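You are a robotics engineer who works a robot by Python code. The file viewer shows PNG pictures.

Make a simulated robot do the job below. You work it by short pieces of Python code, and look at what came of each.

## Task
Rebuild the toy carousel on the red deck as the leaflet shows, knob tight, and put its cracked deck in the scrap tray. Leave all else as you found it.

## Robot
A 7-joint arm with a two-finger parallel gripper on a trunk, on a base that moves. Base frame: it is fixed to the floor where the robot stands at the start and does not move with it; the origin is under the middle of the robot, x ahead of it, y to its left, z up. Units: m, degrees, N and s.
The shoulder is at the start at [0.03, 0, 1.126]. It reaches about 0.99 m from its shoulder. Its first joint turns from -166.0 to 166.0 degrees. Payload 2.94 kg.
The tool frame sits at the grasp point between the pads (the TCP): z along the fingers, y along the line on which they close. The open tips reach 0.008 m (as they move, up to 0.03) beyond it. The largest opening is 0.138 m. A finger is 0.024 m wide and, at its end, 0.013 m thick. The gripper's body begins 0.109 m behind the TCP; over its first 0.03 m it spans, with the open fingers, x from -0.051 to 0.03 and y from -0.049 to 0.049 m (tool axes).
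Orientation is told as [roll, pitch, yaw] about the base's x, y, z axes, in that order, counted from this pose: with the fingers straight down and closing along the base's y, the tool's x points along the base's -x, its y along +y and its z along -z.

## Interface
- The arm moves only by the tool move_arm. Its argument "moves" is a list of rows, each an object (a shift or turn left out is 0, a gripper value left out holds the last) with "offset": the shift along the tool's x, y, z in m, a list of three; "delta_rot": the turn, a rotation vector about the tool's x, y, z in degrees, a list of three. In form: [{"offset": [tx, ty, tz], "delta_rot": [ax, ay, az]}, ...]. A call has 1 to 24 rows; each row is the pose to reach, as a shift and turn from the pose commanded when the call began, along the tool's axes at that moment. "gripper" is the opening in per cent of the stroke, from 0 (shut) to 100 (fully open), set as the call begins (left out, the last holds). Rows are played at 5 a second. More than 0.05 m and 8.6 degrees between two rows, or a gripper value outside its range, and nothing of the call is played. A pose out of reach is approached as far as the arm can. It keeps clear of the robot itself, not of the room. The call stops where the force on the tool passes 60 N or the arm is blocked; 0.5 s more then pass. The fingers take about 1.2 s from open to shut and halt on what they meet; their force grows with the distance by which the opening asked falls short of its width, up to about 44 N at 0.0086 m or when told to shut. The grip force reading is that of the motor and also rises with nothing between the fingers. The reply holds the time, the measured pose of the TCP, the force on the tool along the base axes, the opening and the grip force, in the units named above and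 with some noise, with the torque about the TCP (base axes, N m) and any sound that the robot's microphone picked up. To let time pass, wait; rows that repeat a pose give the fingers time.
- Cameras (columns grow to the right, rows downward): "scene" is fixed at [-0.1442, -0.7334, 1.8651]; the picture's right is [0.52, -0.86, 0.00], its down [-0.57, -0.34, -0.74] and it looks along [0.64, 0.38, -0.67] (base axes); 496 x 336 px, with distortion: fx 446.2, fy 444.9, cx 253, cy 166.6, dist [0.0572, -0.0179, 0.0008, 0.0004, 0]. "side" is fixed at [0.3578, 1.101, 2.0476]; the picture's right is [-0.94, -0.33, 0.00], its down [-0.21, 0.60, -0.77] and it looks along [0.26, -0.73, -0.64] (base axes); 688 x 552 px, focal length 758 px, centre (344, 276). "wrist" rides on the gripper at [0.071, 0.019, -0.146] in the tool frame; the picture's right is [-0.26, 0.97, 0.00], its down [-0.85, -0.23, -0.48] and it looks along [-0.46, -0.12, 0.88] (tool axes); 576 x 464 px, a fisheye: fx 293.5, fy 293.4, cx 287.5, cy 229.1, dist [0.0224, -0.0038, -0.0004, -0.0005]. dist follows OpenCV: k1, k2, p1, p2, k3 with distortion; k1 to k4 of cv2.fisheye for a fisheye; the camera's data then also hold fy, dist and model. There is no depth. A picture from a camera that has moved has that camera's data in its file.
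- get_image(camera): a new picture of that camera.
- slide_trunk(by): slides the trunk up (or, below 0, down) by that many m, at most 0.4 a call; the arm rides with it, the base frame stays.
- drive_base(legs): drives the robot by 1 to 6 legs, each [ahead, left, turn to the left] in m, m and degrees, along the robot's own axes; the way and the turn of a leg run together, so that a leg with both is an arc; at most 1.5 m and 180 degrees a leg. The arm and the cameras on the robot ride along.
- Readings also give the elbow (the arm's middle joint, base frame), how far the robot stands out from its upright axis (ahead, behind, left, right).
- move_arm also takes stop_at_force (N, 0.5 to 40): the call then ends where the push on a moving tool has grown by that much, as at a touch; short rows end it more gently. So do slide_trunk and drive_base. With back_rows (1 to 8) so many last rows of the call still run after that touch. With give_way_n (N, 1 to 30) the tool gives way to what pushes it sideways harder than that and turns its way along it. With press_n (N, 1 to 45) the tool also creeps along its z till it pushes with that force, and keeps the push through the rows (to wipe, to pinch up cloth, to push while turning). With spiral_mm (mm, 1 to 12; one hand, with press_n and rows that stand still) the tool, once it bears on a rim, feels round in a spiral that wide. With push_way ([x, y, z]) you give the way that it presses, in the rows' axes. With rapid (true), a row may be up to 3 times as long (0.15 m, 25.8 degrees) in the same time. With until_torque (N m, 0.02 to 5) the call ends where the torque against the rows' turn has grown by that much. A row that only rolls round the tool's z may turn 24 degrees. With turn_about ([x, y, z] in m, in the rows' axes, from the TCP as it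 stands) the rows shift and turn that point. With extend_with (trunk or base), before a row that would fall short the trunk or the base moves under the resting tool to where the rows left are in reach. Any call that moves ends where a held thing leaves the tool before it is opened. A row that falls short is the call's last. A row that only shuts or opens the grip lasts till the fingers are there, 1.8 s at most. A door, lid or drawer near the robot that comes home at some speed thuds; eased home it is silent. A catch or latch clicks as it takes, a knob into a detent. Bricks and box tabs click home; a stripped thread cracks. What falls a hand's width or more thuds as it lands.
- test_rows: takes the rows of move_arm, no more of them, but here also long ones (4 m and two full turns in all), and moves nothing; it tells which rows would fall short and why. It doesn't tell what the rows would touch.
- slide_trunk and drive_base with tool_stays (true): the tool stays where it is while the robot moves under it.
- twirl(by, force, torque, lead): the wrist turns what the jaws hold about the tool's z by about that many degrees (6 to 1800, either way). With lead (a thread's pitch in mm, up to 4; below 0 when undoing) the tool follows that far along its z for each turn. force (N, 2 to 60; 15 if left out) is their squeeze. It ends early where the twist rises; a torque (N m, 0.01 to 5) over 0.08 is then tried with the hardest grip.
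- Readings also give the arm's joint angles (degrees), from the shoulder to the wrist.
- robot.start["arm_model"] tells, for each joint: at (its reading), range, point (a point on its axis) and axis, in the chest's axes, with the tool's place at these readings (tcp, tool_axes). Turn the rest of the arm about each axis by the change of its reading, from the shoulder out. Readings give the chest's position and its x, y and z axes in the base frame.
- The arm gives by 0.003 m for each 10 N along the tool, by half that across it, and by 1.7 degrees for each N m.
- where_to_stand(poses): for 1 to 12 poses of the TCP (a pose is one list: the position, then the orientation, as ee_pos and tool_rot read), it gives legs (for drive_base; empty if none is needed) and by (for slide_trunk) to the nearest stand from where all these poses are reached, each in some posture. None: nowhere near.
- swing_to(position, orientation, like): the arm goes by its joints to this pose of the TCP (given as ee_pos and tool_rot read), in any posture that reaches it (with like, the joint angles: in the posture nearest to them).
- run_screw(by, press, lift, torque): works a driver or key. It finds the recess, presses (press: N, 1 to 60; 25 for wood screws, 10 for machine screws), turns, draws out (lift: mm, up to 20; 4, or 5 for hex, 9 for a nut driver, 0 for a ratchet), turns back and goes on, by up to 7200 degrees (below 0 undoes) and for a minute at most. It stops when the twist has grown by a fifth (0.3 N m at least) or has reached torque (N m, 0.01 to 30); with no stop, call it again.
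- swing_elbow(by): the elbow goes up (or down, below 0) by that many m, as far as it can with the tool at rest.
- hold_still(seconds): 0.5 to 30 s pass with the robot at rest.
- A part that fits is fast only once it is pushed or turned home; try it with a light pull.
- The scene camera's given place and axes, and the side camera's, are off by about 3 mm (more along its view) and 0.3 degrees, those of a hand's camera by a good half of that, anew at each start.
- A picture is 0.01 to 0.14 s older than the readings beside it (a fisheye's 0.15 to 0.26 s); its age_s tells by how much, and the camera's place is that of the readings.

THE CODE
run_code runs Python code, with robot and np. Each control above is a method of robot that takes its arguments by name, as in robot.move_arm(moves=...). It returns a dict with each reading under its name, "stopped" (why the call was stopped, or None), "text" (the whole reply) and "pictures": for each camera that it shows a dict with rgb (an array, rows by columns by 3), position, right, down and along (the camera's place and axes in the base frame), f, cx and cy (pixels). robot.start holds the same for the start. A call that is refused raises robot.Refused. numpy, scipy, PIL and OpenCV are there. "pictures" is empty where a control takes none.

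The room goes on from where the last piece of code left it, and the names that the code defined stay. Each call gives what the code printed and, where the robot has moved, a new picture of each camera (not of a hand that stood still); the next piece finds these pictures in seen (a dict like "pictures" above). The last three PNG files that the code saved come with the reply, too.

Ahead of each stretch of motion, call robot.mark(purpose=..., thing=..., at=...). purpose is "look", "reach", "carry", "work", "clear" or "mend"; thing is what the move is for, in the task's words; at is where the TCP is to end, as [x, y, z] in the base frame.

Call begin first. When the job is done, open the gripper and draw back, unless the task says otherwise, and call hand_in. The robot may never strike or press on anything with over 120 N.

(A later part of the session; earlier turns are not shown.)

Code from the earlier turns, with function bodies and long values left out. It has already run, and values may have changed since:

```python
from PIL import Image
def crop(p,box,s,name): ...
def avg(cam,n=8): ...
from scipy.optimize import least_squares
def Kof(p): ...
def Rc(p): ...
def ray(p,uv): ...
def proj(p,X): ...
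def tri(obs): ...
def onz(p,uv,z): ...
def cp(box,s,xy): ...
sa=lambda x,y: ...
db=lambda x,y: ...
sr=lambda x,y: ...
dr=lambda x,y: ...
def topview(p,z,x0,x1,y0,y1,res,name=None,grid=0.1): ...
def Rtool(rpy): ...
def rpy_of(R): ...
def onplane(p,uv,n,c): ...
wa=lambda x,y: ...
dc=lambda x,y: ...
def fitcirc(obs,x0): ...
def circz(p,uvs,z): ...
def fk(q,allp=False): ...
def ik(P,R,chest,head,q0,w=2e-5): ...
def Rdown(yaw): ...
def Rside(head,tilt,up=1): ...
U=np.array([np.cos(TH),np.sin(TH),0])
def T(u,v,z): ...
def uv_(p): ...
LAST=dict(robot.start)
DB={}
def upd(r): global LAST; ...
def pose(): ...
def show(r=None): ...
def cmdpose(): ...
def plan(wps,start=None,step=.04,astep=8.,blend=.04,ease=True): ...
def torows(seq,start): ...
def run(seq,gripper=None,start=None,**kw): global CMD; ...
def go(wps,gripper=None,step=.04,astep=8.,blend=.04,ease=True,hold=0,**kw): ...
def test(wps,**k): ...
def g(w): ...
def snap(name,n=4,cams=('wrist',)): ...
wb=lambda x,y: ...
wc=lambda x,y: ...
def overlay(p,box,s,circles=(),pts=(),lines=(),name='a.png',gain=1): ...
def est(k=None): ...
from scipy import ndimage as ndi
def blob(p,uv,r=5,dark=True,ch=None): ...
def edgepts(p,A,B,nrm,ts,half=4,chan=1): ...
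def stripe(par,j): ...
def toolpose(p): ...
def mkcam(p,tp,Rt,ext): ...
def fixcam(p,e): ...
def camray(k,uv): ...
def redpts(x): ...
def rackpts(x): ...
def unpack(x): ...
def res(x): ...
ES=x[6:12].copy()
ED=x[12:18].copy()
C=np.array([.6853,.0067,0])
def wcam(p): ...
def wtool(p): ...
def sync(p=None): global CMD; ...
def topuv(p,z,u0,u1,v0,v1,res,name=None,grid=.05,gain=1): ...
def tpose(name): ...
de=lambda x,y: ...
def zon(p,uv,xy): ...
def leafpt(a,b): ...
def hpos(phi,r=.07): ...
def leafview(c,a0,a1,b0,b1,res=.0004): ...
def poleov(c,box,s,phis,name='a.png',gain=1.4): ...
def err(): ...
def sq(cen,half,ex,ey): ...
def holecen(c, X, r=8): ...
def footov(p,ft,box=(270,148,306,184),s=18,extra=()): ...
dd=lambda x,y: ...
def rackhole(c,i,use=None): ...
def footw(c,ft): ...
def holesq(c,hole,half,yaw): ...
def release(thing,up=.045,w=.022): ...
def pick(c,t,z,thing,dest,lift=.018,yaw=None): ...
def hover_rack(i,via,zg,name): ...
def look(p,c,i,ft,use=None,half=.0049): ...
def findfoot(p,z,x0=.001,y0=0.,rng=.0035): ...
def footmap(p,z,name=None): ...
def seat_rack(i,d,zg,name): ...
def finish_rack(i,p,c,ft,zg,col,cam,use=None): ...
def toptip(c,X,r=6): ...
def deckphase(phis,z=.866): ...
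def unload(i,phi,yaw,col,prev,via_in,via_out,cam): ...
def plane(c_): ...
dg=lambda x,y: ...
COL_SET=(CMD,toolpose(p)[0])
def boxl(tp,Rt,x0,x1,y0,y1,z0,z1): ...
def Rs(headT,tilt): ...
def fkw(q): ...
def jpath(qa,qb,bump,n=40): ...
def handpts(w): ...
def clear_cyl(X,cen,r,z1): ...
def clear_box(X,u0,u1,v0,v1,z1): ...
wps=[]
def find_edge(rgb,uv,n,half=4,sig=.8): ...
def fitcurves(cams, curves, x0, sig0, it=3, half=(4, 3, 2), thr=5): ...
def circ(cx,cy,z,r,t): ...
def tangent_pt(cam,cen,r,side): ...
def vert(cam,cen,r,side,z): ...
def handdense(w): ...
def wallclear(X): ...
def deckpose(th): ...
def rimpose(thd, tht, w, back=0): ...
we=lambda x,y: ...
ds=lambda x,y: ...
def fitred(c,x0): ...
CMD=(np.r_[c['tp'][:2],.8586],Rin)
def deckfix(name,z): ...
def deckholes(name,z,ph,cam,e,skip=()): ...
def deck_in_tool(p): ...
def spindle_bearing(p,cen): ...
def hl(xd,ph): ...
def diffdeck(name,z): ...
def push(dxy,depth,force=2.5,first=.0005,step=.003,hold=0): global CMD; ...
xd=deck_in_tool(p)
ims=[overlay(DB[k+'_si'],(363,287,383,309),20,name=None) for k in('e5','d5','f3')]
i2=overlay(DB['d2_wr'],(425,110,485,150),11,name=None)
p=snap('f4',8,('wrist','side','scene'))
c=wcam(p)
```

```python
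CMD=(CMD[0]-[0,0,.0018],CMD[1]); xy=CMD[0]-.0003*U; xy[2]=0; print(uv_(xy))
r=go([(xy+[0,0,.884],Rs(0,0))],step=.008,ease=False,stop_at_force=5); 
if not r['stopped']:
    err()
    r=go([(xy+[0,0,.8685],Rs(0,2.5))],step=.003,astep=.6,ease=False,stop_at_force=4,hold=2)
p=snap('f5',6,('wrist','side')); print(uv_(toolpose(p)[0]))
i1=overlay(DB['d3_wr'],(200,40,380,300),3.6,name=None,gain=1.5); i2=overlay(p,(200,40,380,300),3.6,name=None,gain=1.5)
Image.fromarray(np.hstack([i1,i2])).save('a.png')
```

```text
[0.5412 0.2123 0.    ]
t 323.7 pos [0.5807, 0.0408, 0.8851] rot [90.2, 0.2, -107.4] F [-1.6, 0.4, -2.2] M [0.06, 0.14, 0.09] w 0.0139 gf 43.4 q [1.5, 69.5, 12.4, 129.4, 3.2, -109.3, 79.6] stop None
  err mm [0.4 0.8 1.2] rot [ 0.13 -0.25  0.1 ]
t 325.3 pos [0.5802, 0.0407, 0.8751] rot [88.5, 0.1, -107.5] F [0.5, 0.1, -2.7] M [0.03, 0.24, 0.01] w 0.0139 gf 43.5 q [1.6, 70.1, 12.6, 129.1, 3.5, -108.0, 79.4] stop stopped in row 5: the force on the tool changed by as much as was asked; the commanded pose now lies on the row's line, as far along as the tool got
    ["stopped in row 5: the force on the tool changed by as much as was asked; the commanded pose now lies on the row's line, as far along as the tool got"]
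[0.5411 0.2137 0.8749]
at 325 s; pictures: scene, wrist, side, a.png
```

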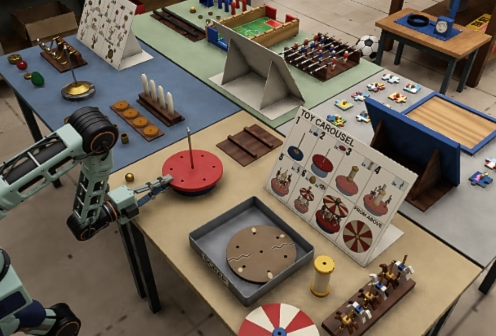

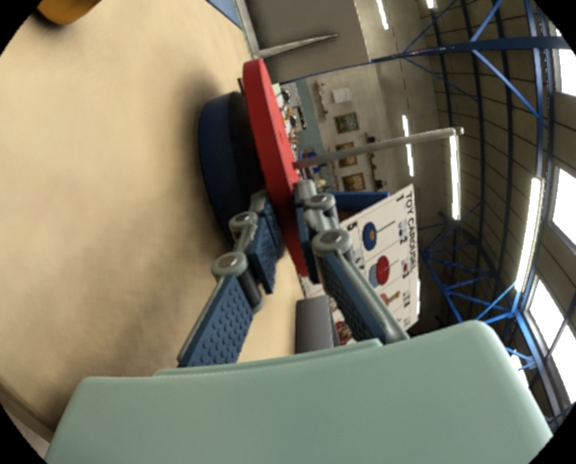

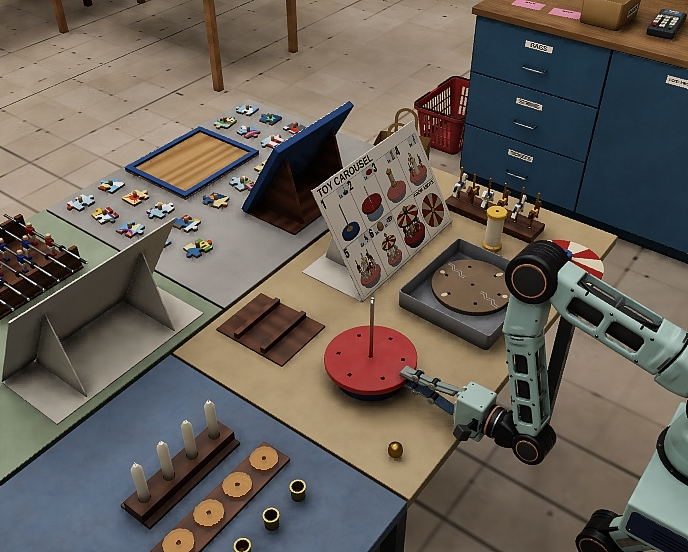

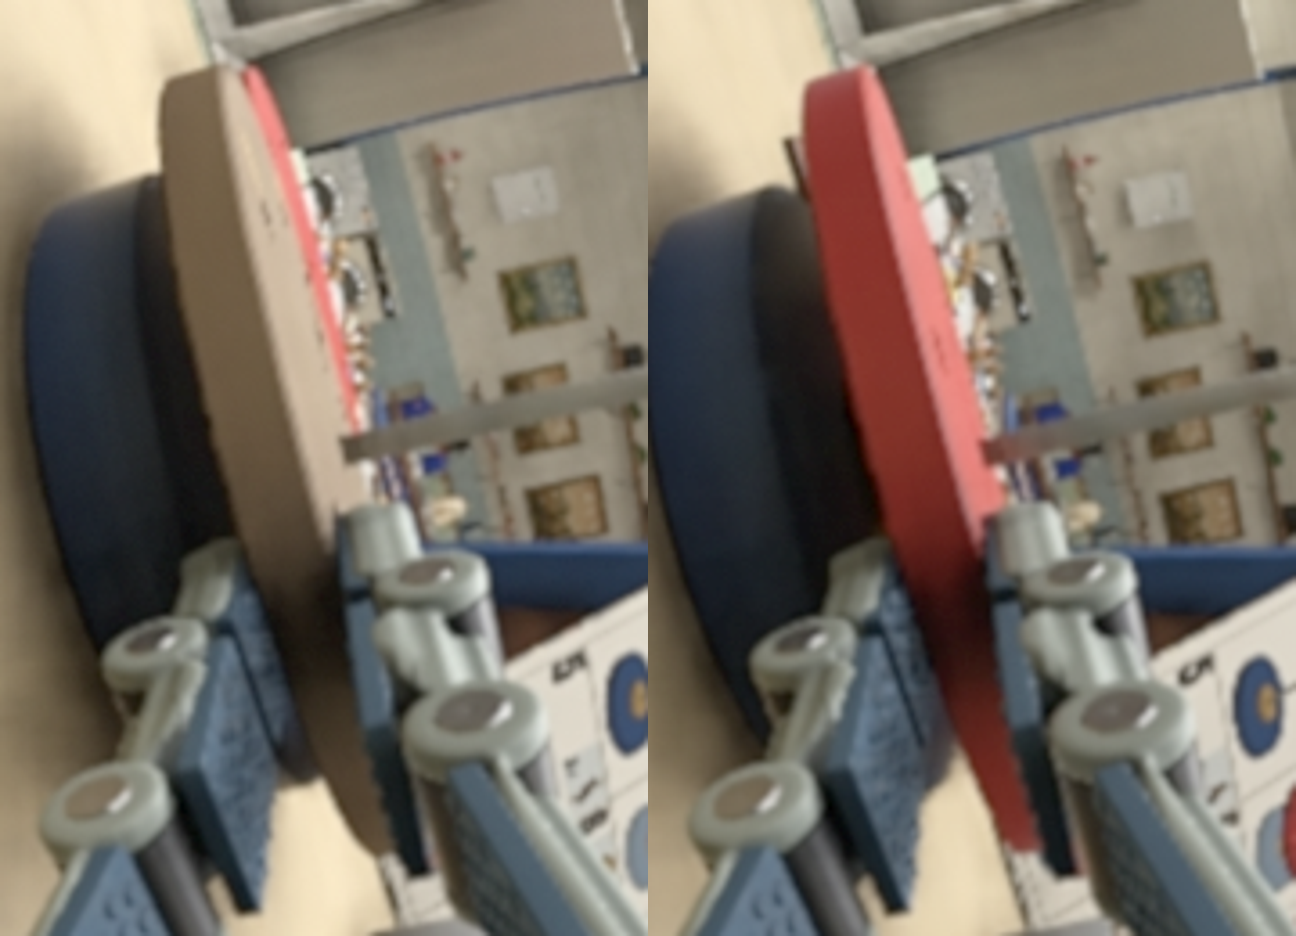

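```python
c5=wcam(DB['d5_wr']); a0=np.degrees(np.arctan2(*(c5['position'][:2]-C[:2])[::-1]))
cur=[('w',lambda x,t:circ(x[0],x[1],x[2],x[3],t),a0+np.arange(-50,51,6)),('w',lambda x,t:circ(x[0],x[1],x[2],x[3],t),a0+np.r_[np.arange(100,165,6),np.arange(195,260,6)]),
     ('w',lambda x,t:circ(x[0],x[1],x[4],x[3],t),a0+np.arange(-60,61,6)),('w',lambda x,t:circ(x[0],x[1],x[5],x[6],t),a0+np.r_[np.arange(-160,161,12)]),
     ('w',lambda x,t:vert(c5,x[:2],.004,1,t),np.arange(.88,1.0,.012)),('w',lambda x,t:vert(c5,x[:2],.004,-1,t),np.arange(.88,1.0,.012))]
x,sd,M,rms=fitcurves({'w':c5},cur,[.6865,.0072,.848,.08,.820,.8545,.03],np.array([.001,.001,.005,.003,.003,.002,.003]),half=(3,2,2),thr=3); print(x,sd,rms,uv_(np.r_[x[:2],0]))
XBASE=x
c=wcam(p); tipl=[c['tp']+c['Rt']@a for a in([.012,-.007,.0295],[.012,-.0195,.027],[.013,-.0275,-.005])]
print([uv_(a).round(4) for a in tipl])
i1=overlay(c5,(40,140,175,305),5,[(x[0],x[1],x[2],x[3],90),(x[0],x[1],x[4],x[3],90),(x[0],x[1],x[5],x[6],40)],name=None,gain=1.5)
i2=overlay(c,(190,150,290,260),7.5,[(x[0],x[1],x[2],x[3],180)],tipl,name=None,gain=2.2)
Image.fromarray(np.hstack([i1,i2])).save('a.png'); crop(DB['f5_si'],(380,350,520,450),8,'b.png')
print(LAST['text'])
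```

```text
[0.6871 0.0069 0.8474 0.0788 0.8203 0.8561 0.0299] [0.0009 0.0006 0.0008 0.0003 0.001  0.0008 0.0001] 0.9608527051173088 [0.6533 0.2132 0.    ]
[array([0.5704, 0.2257, 0.8672]), array([0.5676, 0.2257, 0.8547]), array([0.5354, 0.2267, 0.8475])]
time: 325.3
ee_pos: [0.5802, 0.0407, 0.8751]
tool_rot: [88.5, 0.1, -107.5]
force: [0.5, 0.1, -2.7]
moment: [0.03, 0.24, 0.01]
grip_width: 0.0139
grip_force: 43.5
joint angles: [1.6, 70.1, 12.6, 129.1, 3.5, -108.0, 79.4]
elbow: [0.3821, 0.0339, 1.2168]
joints allow a turn about the tool's z of: [160.0, -340.0]
trunk travel left (down, up): [-0.345, 0.108]
robot x, y, heading: [0.0203, 0.1506, -17.1]
stands out: [0.598, 0.283, 0.283, 0.283]
chest position: [0.0183, 0.1491, 1.1251]
chest axes: [[0.9553, -0.2955, -0.0004], [0.2955, 0.9553, -0.0001], [0.0004, -0.0001, 1.0]]
stopped in row 5: the force on the tool changed by as much as was asked; the commanded pose now lies on the row's line, as far along as the tool got
at 325 s; pictures: a.png, b.png
```

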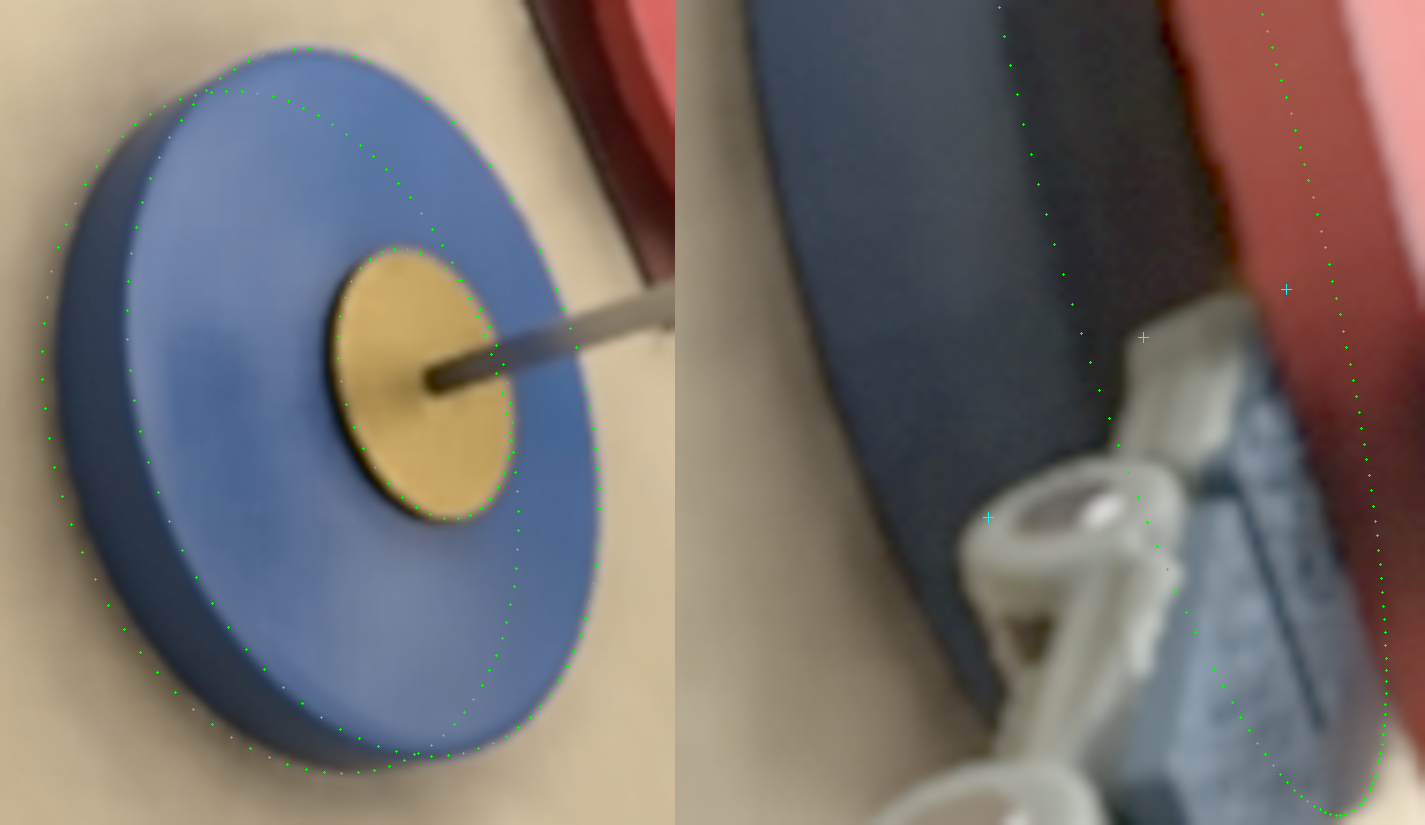

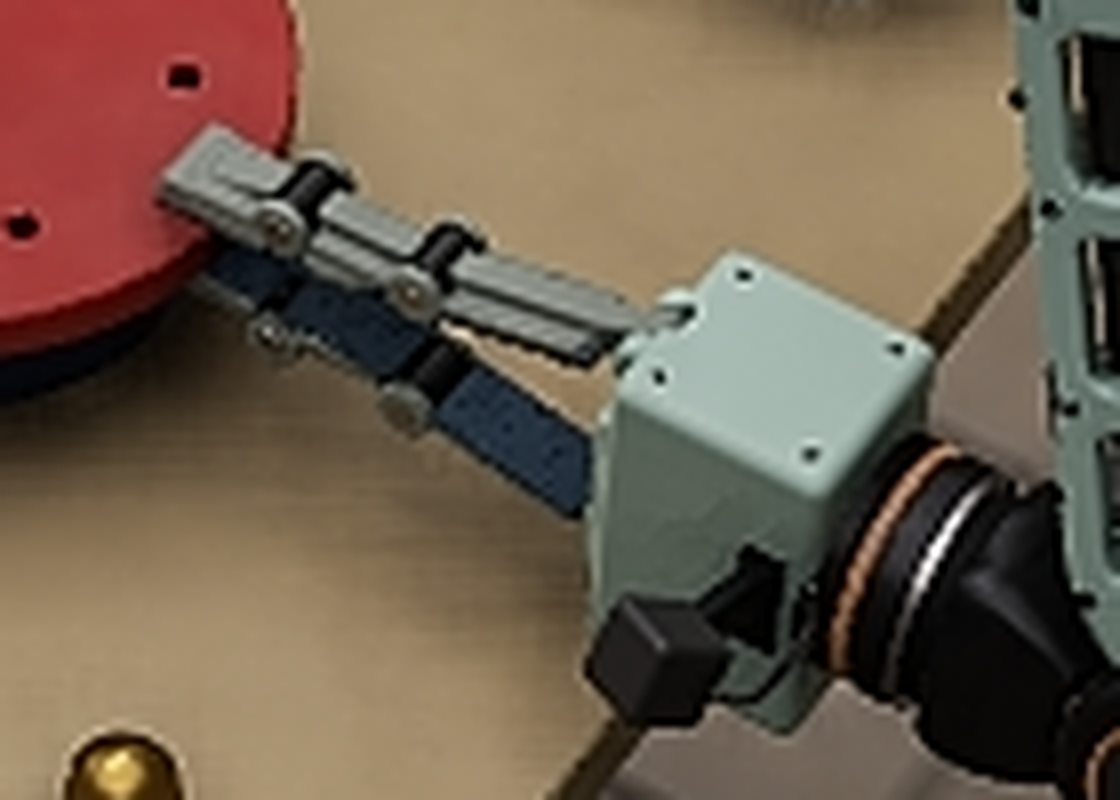

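```python
CMD=(xy+[0,0,.8742],Rs(0,1.6))
r=go([(xy+[0,0,.8680],Rs(0,2.4))],step=.002,astep=.4,ease=False,stop_at_force=5,hold=2)
p=snap('f6',6,('wrist','side')); print(uv_(toolpose(p)[0]))
i1=overlay(DB['d3_wr'],(200,40,380,300),3.6,name=None,gain=1.5); i2=overlay(p,(200,40,380,300),3.6,name=None,gain=1.5)
Image.fromarray(np.hstack([i1,i2])).save('a.png')
```

```text
t 326.7 pos [0.5795, 0.0417, 0.869] rot [88.3, 0.2, -107.7] F [-0.6, -0.7, -0.8] M [-0.01, 0.02, -0.05] w 0.0139 gf 43.2 q [1.6, 70.8, 12.6, 128.4, 3.5, -107.8, 79.4] stop None
    ['mean force: [-0.74, -0.15, -0.61]']
[0.5411 0.2131 0.8698]
at 327 s; pictures: scene, wrist, side, a.png
```

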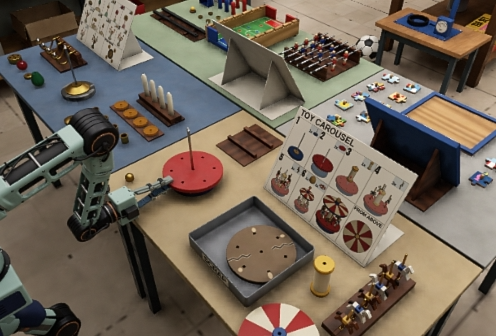

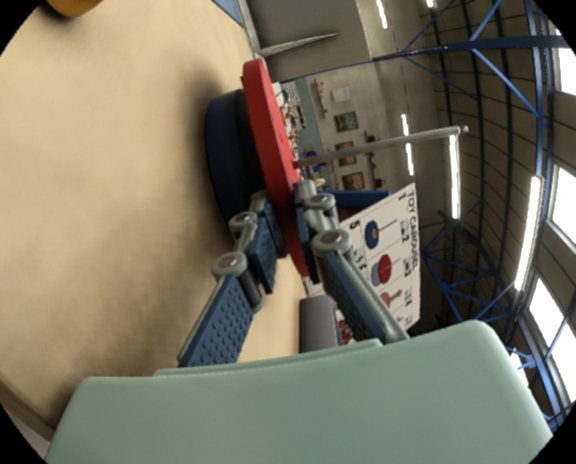

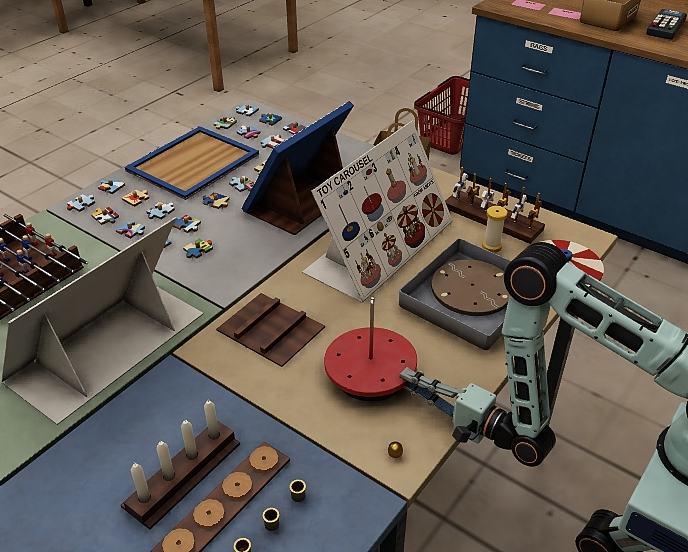

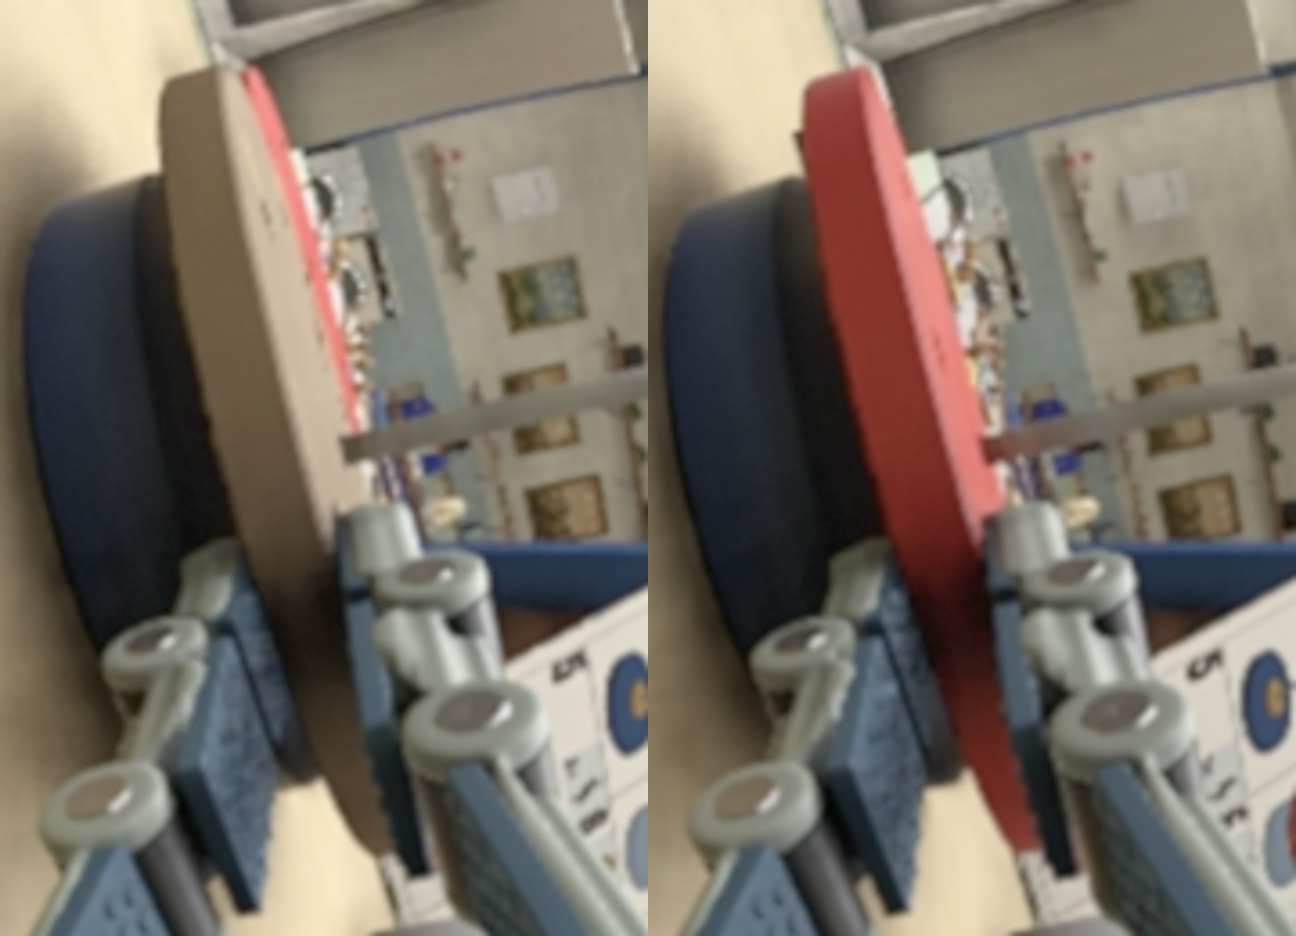

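```python
robot.mark(purpose='clear',thing='red deck',at=list(T(.505,.212,.875)))
run([CMD],gripper=g(.031)); show()
p=snap('f7',4)
r=go([(T(.516,.2123,.8692),Rs(0,3)),(T(.505,.212,.875),Rs(0,6))],step=.012,astep=3,blend=.004,hold=1); err()
p=snap('f8',8,('wrist','side')); c=wcam(p)
def fitdeck(c,x0):
    a0=np.degrees(np.arctan2(*(c['position'][:2]-C[:2])[::-1]))
    cur=[('w',lambda x,t:circ(x[0],x[1],x[2],.1,t),a0+np.arange(-55,56,4)),('w',lambda x,t:circ(x[0],x[1],x[2]-x[3],.1,t),a0+np.arange(-55,56,4)),
     ('w',lambda x,t:circ(x[0],x[1],x[2],.1,t),a0+np.arange(-150,-85,6)),
     ('w',lambda x,t:vert(c,x[:2],.1,1,x[2]-t*.012),[.3,.5,.7]),('w',lambda x,t:vert(c,x[:2],.1,-1,x[2]-t*.012),[.3,.5,.7]),
     ('w',lambda x,t:circ(x[0],x[1],x[4],.0792,t),a0+np.arange(-60,10,5))]
    return fitcurves({'w':c},cur,x0,np.array([.005,.005,.005,.003,.005]),half=(3,2.5,2))[0]
print('old',fitdeck(wcam(DB['d1_wr']),[.688,.0072,.8685,.0128,.8211]),'red',fitdeck(c,[.688,.0072,.8685,.0128,.8211]))
i1=overlay(DB['d1_wr'],(200,40,380,300),3.6,name=None,gain=1.5); i2=overlay(p,(200,40,380,300),3.6,name=None,gain=1.5)
Image.fromarray(np.hstack([i1,i2])).save('a.png')
```

```text
t 327.5 pos [0.5789, 0.0412, 0.8681] rot [87.6, 0.0, -107.7] F [0.6, -0.4, -0.1] M [0.0, 0.02, -0.01] w 0.0305 gf 0.0 q [1.7, 70.4, 12.8, 128.8, 3.7, -107.0, 79.3] stop None
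    ['mean force: [-0.03, -0.17, -0.6]']
t 329.1 pos [0.5453, 0.0515, 0.8771] rot [84.1, 0.1, -107.6] F [1.2, -0.3, -0.2] M [-0.02, -0.02, -0.01] w 0.0305 gf 0.1 q [2.3, 68.0, 14.2, 136.4, 5.1, -108.7, 79.0] stop None
  err mm [0.  1.  1.4] rot [ 0.07 -0.13 -0.1 ]
old [0.6882 0.007  0.8685 0.0128 0.8209] red [0.6883 0.0054 0.8694 0.0126 0.8224]
at 329 s; pictures: scene, wrist, side, a.png
```

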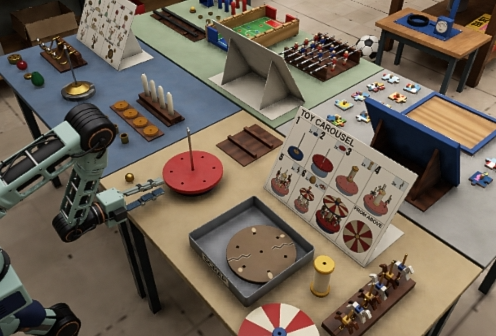

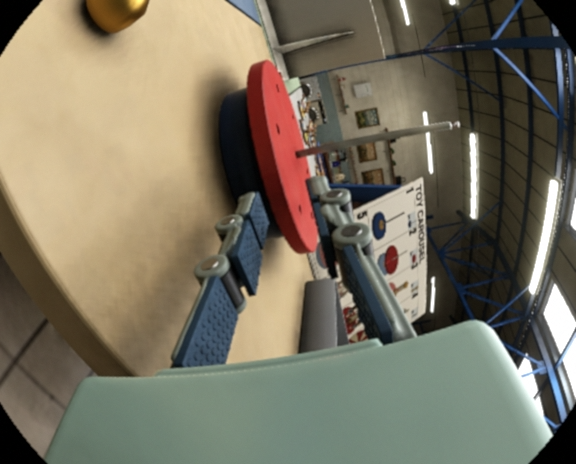

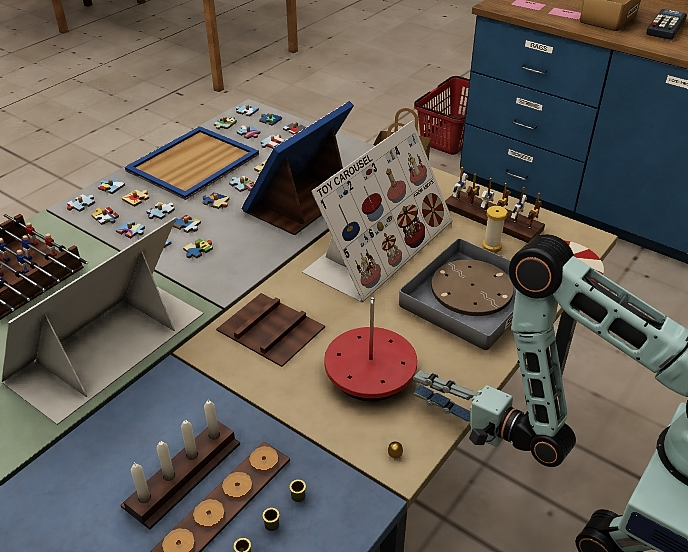

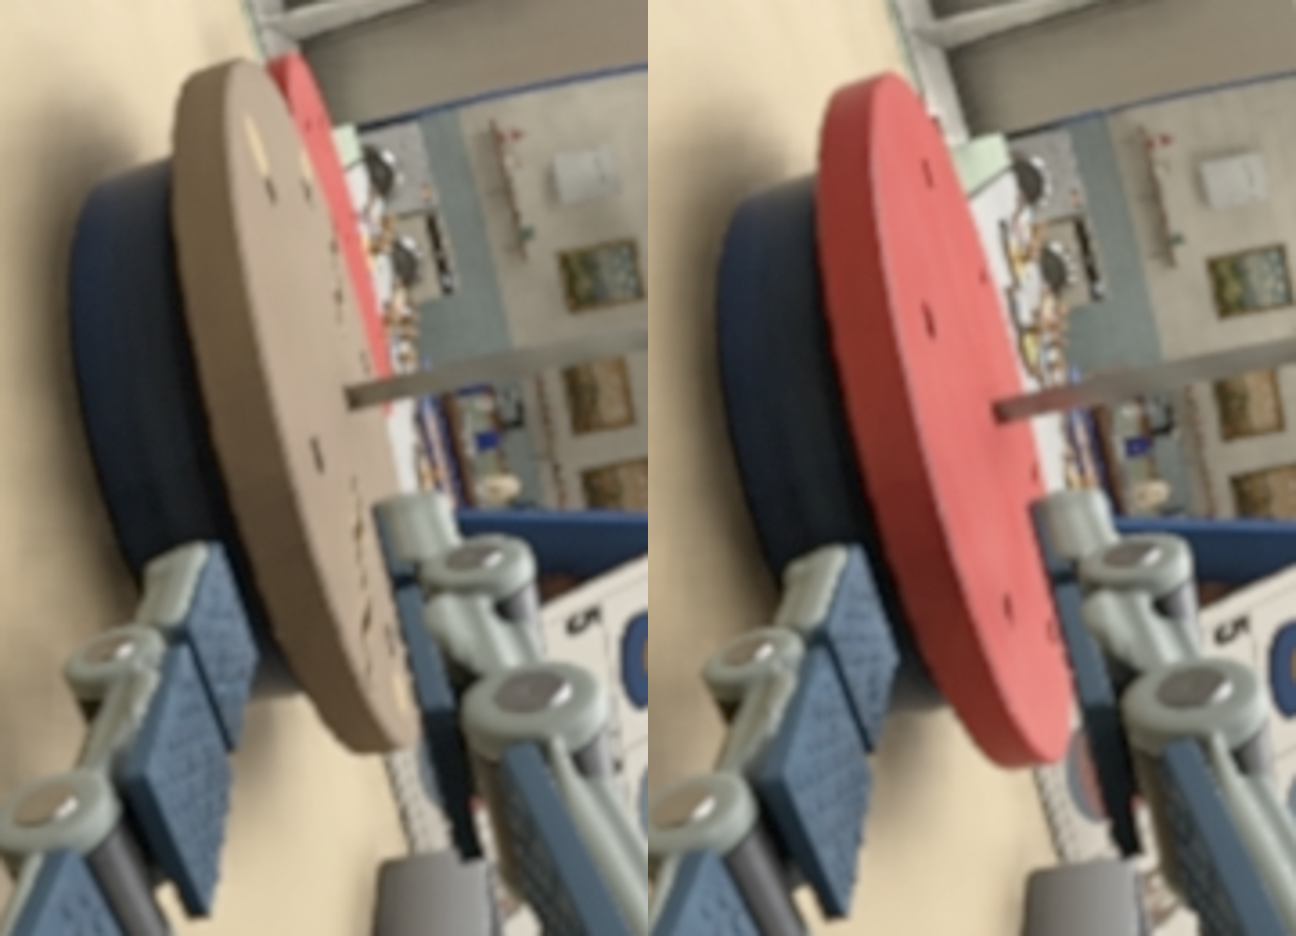

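```python
robot.mark(purpose='reach',thing='carousel column',at=list(COL_SET[1]))
back=wps[:-1][::-1]+[(T(.417,-.017,1.016),Rdown(-18.8))]
seq=plan(back,CMD,blend=0); HP=handpts(.032)
cl=[clear_cyl(P_+HP@R_.T,C,.1,.87) for P_,R_ in seq]; print(np.round(cl,3))
t_=robot.test_rows(moves=torows(seq,CMD))['text']; print(t_)
if t_.startswith('every') and min(cl)>.009:
    run(seq); show(); err()
    now=uv_(np.array(LAST['chest position'])); print(now)
    r=upd(robot.drive_base(legs=[[float(.2145-now[0]),float(-.186-now[1]),0]])); print(r['text']); CMD=pose(); print(uv_(CMD[0]))
```

```text
[0.016 0.012 0.016 0.027 0.041 0.058 0.072 0.083 0.093 0.105 0.118 0.131 0.146 0.16  0.174 0.188 0.204 0.222 0.232]
every row is in reach
t 334.1 pos [0.3918, -0.1423, 1.0141] rot [0.1, -0.1, -18.8] F [0.3, 1.2, -0.5] M [0.02, -0.02, 0.01] w 0.0305 gf 0.0 q [-0.1, 18.7, -26.5, 108.1, 10.3, 55.4, -29.5] stop None
  err mm [-1.2  0.  -2.2] rot [ 0.06 -0.13  0.  ]
[-0.0277  0.1477  1.1251]
time: 337.7
ee_pos: [0.5174, -0.5278, 1.0137]
tool_rot: [0.3, -0.1, -19.1]
force: [-0.4, -0.5, 0.4]
moment: [-0.01, 0.03, -0.01]
grip_width: 0.0305
grip_force: 0.1
joint angles: [-0.1, 18.7, -26.4, 108.1, 10.3, 55.4, -29.4]
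elbow: [0.307, -0.304, 1.4568]
trunk travel left (down, up): [-0.345, 0.108]
robot x, y, heading: [0.1505, -0.2337, -17.6]
stands out: [0.493, 0.283, 0.283, 0.283]
chest position: [0.1467, -0.2353, 1.1251]
chest axes: [[0.9529, -0.3033, 0.0], [0.3033, 0.9529, -0.0002], [0.0001, 0.0001, 1.0]]
[ 0.6522 -0.3478  1.0137]
at 338 s; pictures: scene, wrist, side
```

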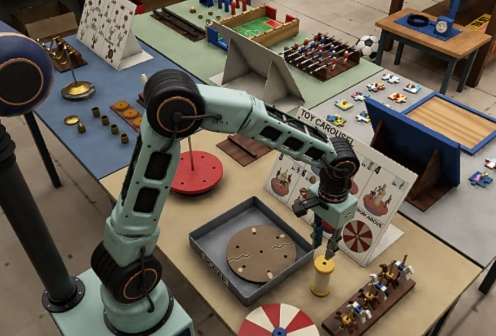

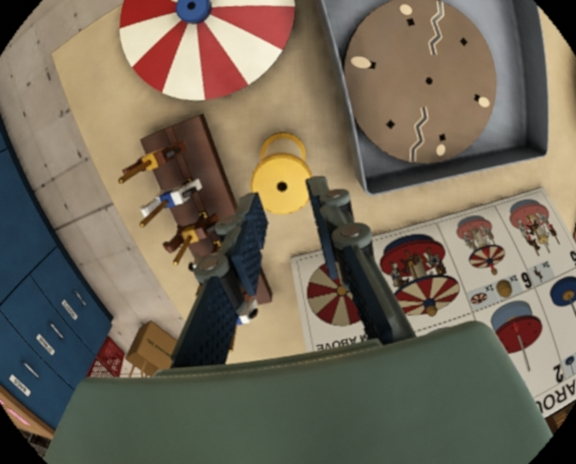

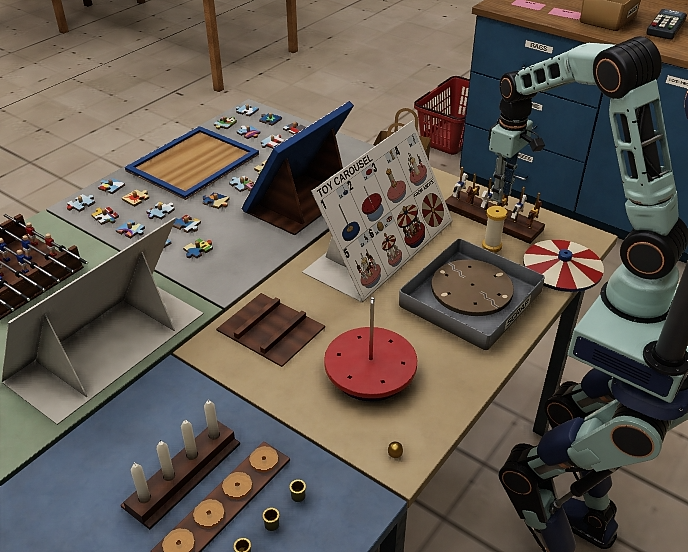

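```python
CMD=(pose()[0]+[.0006,0,.0012],Rdown(-19.15))
tgt=COL_SET[1].copy()
go([(np.r_[tgt[:2],.98],Rdown(-18.8))],gripper=g(.072),step=.012,hold=1); err()
p=snap('g1',6); c=wcam(p); print(c['tp'])
def darkc(c,X,r=9):
    h=holecen(c,X,r); return onz(c,h[0],X[2])
ref=wcam(DB['col4_wr']); ztop=tgt[2]-.0135
h_ref=darkc(ref,np.r_[tgt[:2],ztop],11); h_now=darkc(c,np.r_[tgt[:2],ztop],10); print(h_ref,h_now,ref['Rt'].T@(h_ref-ref['tp']))
d=h_now-c['tp']; print(d)
go([(np.r_[CMD[0][:2]+d[:2],.948],None)],step=.012,hold=1); err()
p=snap('g2',6); c=wcam(p); h=darkc(c,np.r_[tgt[:2],ztop],11); print(c['Rt'].T@(h-c['tp']))
```

```text
t 339.1 pos [0.5232, -0.537, 0.9782] rot [0.2, 0.0, -18.6] F [-0.9, -0.2, -0.6] M [0.0, -0.02, 0.02] w 0.0725 gf 0.1 q [1.9, 23.3, -25.1, 108.2, 12.6, 51.2, -32.2] stop None
  err mm [-0.2 -0.3 -1.9] rot [ 0.19 -0.06  0.2 ]
[ 0.5237 -0.5371  0.9782]
[ 0.5222 -0.5372  0.9344] [ 0.5224 -0.5359  0.9344] [ 0.0012 -0.0006  0.0135]
[-0.0012  0.0012 -0.0438]
t 340.2 pos [0.5233, -0.5362, 0.9464] rot [0.2, 0.0, -18.6] F [0.9, 0.5, -0.1] M [0.01, 0.0, 0.01] w 0.0725 gf 0.0 q [3.0, 26.2, -23.7, 110.1, 14.4, 46.6, -33.5] stop None
  err mm [ 0.9 -0.1 -2. ] rot [ 0.19 -0.06  0.2 ]
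[ 0.0013 -0.0004  0.0111]
at 340 s; pictures: scene, wrist, side
```

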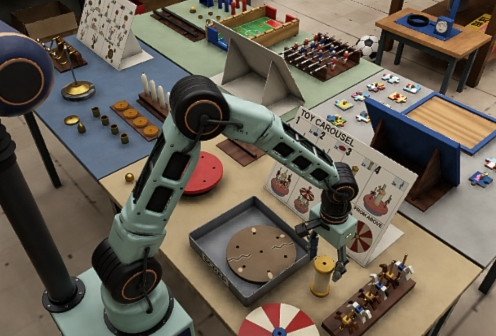

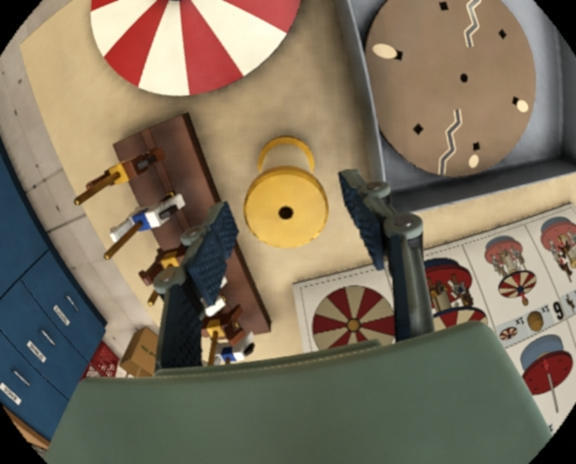

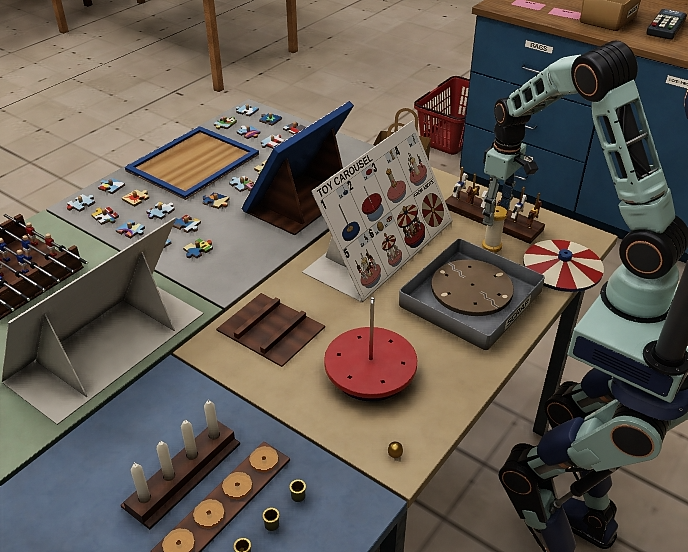

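```python
CMD=(CMD[0]-[0,0,.002],CMD[1])
run([CMD],gripper=g(.036)); show()
p=snap('g3',6); zg_col=toolpose(p)[0][2]; print(zg_col)
robot.mark(purpose='carry',thing='carousel column',at=[C[0],C[1],.996])
go([(CMD[0]+[0,0,.09],None),(T(.655,-.02,1.185),None),(T(.653,.15,1.205),None),(C+[0,0,1.205],None),(C+[0,0,1.19],None)],blend=.025)
go([(C+[0.0005,-.001,1.1755],None)],step=.005,hold=1); err()
p=snap('g4',10,('wrist','side','scene')); c=wcam(p); print(c['tp'])
def colfix(name,cam,e,zb):
    cc=fixcam(DB[name+'_'+cam],e); rt=np.array(cc['right']).copy(); rt[2]=0; rt/=np.linalg.norm(rt)
    def edge(x,s,r,z):
        cen=C+x*rt; return vert(cc,cen[:2],r,s,z)
    cur=[('c',lambda x,t,s=s:edge(x[0]+x[2]*(t-zb),s,x[1],t),np.arange(zb+.03,zb+.085,.005)) for s in(-1,1)]
    xc,sd,M,rms=fitcurves({'c':cc},cur,[0,.021,0],np.array([.005,.002,.003]),half=(2.5,1.6,1.6),thr=3)
    cur=[('c',lambda x,t,s=s:edge(x[0],s,x[1],zb+t*.01),[.3,.5,.7]) for s in(-1,1)]
    xr,sd2,M2,rms2=fitcurves({'c':cc},cur,[xc[0],.026],np.array([.005,.002]),half=(2,1.6,1.6),thr=3)
    im=cc['rgb'].astype(float).mean(2); out=[]
    for z in np.arange(.93,1.01,.005):
        s=np.arange(-.011,.0111,.0002); uv=proj(cc,C+s[:,None]*rt+[0,0,z]); pr=ndi.map_coordinates(im,[uv[:,1],uv[:,0]],order=1)
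        bg=np.linspace(pr[:8].mean(),pr[-8:].mean(),len(s)); w=np.clip(bg-pr-4,0,None)
        if w.max()>20: out.append((w*s).sum()/w.sum())
    print(name,cam,'shaft',(xc*1000).round(2),'ring',(xr*1000).round(2),'spindle',round(np.median(out)*1000,2),round(np.std(out)*1000,2),len(out),'dir',uv_(rt).round(2))
    return xc,xr,np.median(out),rt
zb=c['tp'][2]-(zg_col-.8185)
for cam,e in(('si',ED),('sc',ES)): colfix('g4',cam,e,zb)
colfix('col3','si',ED,1.1847-.1295)
i1=overlay(DB['col3_wr'],(235,95,340,255),5,name=None); i2=overlay(p,(235,95,340,255),5,name=None)
Image.fromarray(np.hstack([i1,i2])).save('a.png')
Image.fromarray(np.hstack([overlay(DB['g4_si'],(345,230,405,370),7,name=None),overlay(DB['g4_sc'],(160,75,220,173),10,name=None)])).save('b.png')
```

```text
t 341.2 pos [0.5232, -0.5362, 0.9465] rot [0.2, -0.1, -18.6] F [0.9, 0.5, 0.2] M [0.0, -0.03, -0.01] w 0.0517 gf 43.6 q [3.0, 26.2, -23.7, 110.2, 14.4, 46.6, -33.6] stop None
    ['mean force: [-0.05, -0.13, 0.12]']
0.9456373247100001
t 345.5 pos [0.6833, 0.0061, 1.1938] rot [0.2, 0.0, -18.6] F [0.3, -0.1, -0.3] M [-0.01, 0.01, 0.01] w 0.0517 gf 43.9 q [-45.7, 31.8, -3.4, 55.2, 1.9, 92.9, 43.9] stop None
t 346.7 pos [0.6835, 0.0048, 1.178] rot [0.2, 0.0, -18.6] F [0.1, 0.1, -1.2] M [0.0, -0.02, -0.03] w 0.0517 gf 44.0 q [-45.6, 31.3, -3.3, 58.5, 1.8, 90.1, 43.7] stop None
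  err mm [-2.  -0.8  2.7] rot [ 0.19 -0.06  0.2 ]
[0.6841 0.005  1.1778]
g4 si shaft [ 1.67 20.89  0.8 ] ring [ 2.41 25.54] spindle -0.11 0.22 16 dir [-0.8 -0.6  0. ]
g4 sc shaft [ 1.86 21.47  1.79] ring [ 0.96 25.73] spindle 0.19 0.24 16 dir [ 0.75 -0.66  0.  ]
col3 si shaft [-0.85 21.36 -1.05] ring [-1.25 26.7 ] spindle -0.15 1.25 15 dir [-0.8 -0.6  0. ]
at 347 s; pictures: scene, wrist, side, a.png, b.png
```

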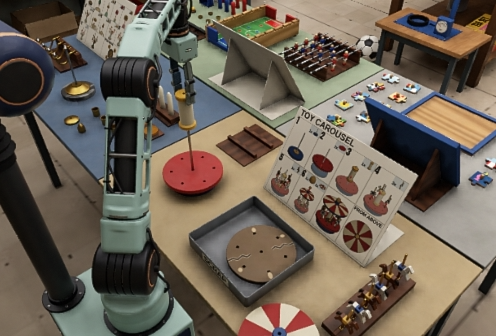

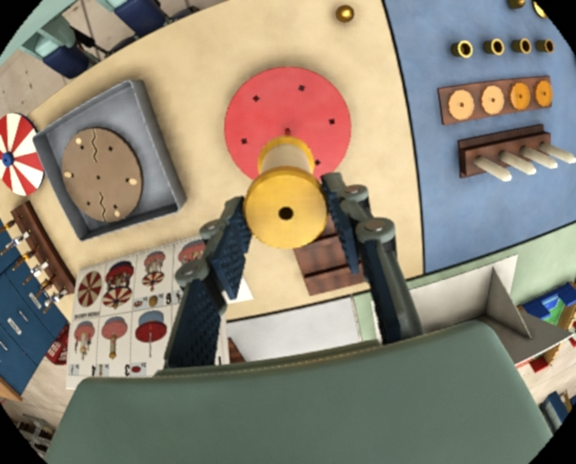

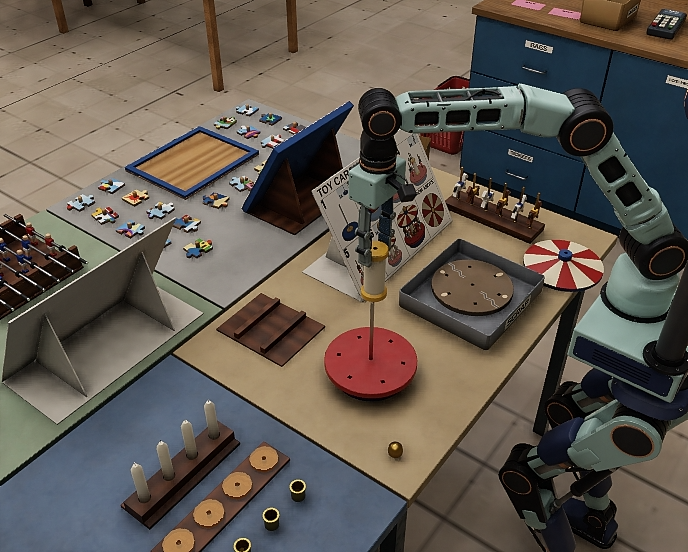

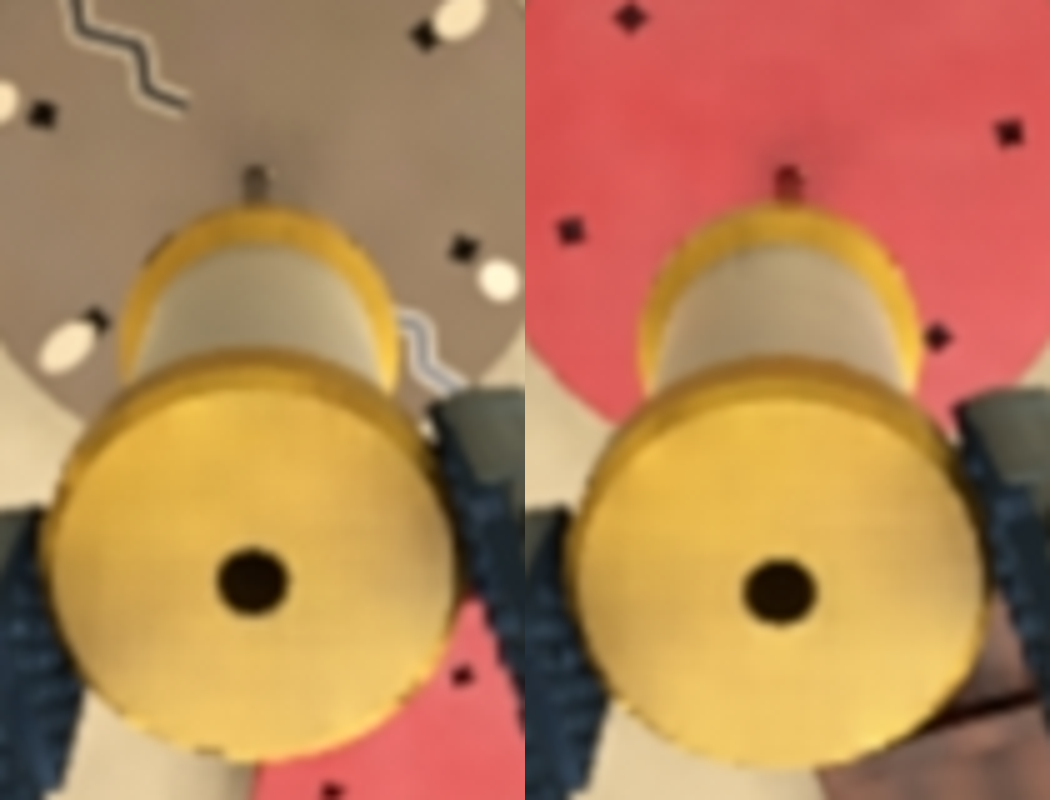

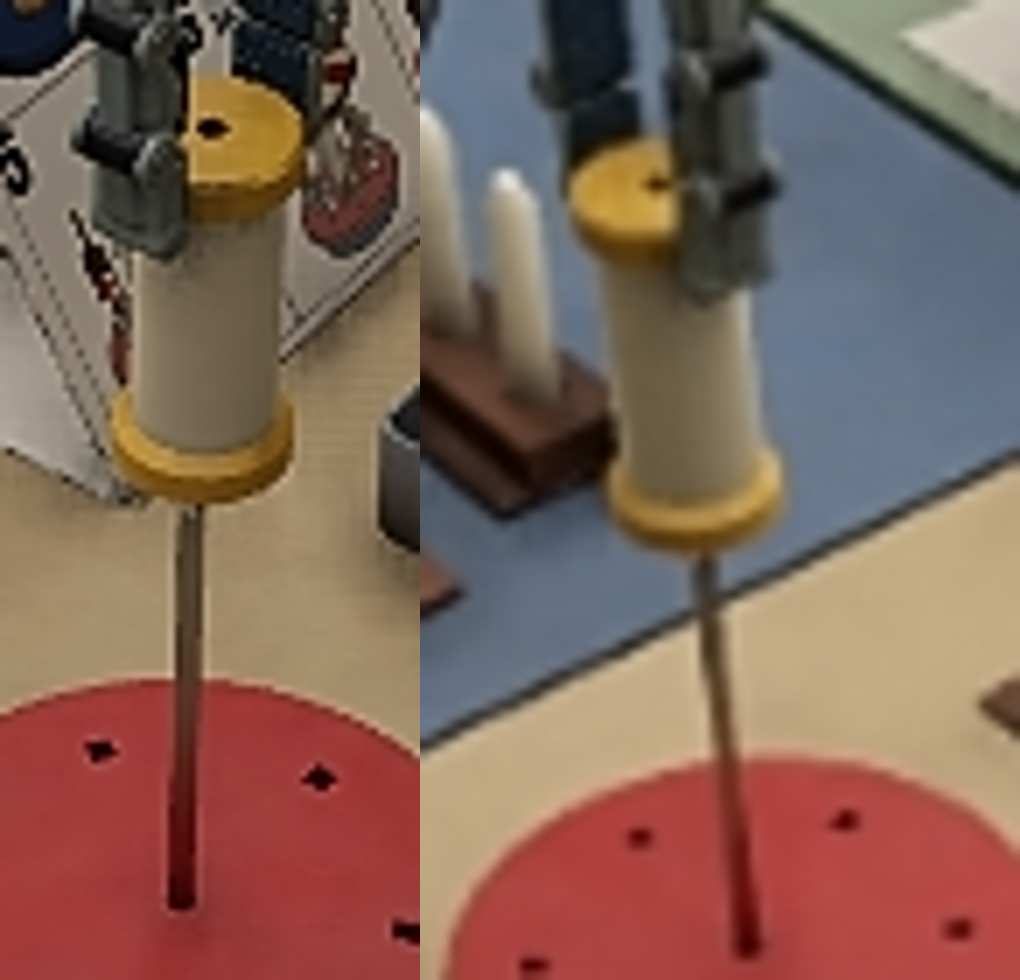

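```python
def ringtool(p,zb):
    w=wtool(p); cur=[('w',lambda x,t:circ(x[0],x[1],zb-.004,x[2],t),15+np.r_[np.arange(-85,-50,5),np.arange(55,90,5)]),('w',lambda x,t:circ(x[0],x[1],zb-.001,x[2],t),15+np.arange(-45,46,5))]
    x,sd,M,rms=fitcurves({'w':w},cur,[0,0,.026],np.array([.004,.004,.0004]),half=(3,2,2),thr=3); return x,round(rms,2)
def deckc(c,ph,z=.8675,cen=None,rr=.07,verbose=True,skip=()):
    cen=C if cen is None else cen; q=[]
    for k in range(6):
        if k in skip: continue
        X=circ(cen[0],cen[1],z,rr,ph+60*k); sz=.009/np.linalg.norm(X-c['position'])*293
        h=holecen(c,X,int(sz*.75+2))
        if h and .55<h[1]/sz**2<1.5 and np.linalg.norm(h[0]-proj(c,X))<7: q.append((k,h[0],h[1]/sz**2))
    f=lambda x:np.r_[np.concatenate([proj(c,circ(x[0],x[1],x[3],rr,x[2]+60*k))-uv for k,uv,a in q])/.2,(x[3]-z)/.0008,(x[:2]-cen[:2])/.003]
    s=least_squares(f,[cen[0],cen[1],ph,z],x_scale=[.001,.001,1,.001])
    if verbose: print('  deck',s.x.round(4),'holes',[(k,round(a,2)) for k,uv,a in q],'res px',(np.abs(s.fun[:-3]).max()*.2).round(2))
    return s.x
for k,zb_,ph in(('col2',.1295,-23),('col3',.1295,-23),('g4',zg_col-.8185+.001,9)):
    p_=DB[k+'_wr']; c_=wcam(p_); xr,rms=ringtool(p_,zb_); rw=c_['tp']+c_['Rt']@[xr[0],xr[1],zb_]; dc_=deckc(c_,ph)
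    print(k,xr,rms,'ring-deck',uv_(np.r_[rw[:2]-dc_[:2],0])*1000)
```

```text
deck [  0.685    0.0056 -22.3722   0.8669] holes [(2, np.float64(0.67)), (3, np.float64(0.79)), (4, np.float64(0.71))] res px 0.17
col2 [-0.0012 -0.001   0.027 ] 0.64 ring-deck [ 2.5327 -0.907   0.    ]
  deck [  0.6847   0.0077 -22.21     0.8661] holes [(1, np.float64(0.97)), (2, np.float64(0.86)), (3, np.float64(0.9)), (4, np.float64(0.96)), (5, np.float64(0.88))] res px 0.57
col3 [-0.001  -0.0009  0.0266] 1.15 ring-deck [1.7571 0.4012 0.    ]
  deck [0.6841 0.007  9.028  0.8669] holes [(0, np.float64(0.95)), (1, np.float64(0.98)), (2, np.float64(0.97)), (3, np.float64(0.9)), (4, np.float64(0.95))] res px 0.15
g4 [-0.0004 -0.0014  0.0267] 0.66 ring-deck [ 1.0765 -2.959   0.    ]
at 347 s; pictures: none, as the robot has not moved
```

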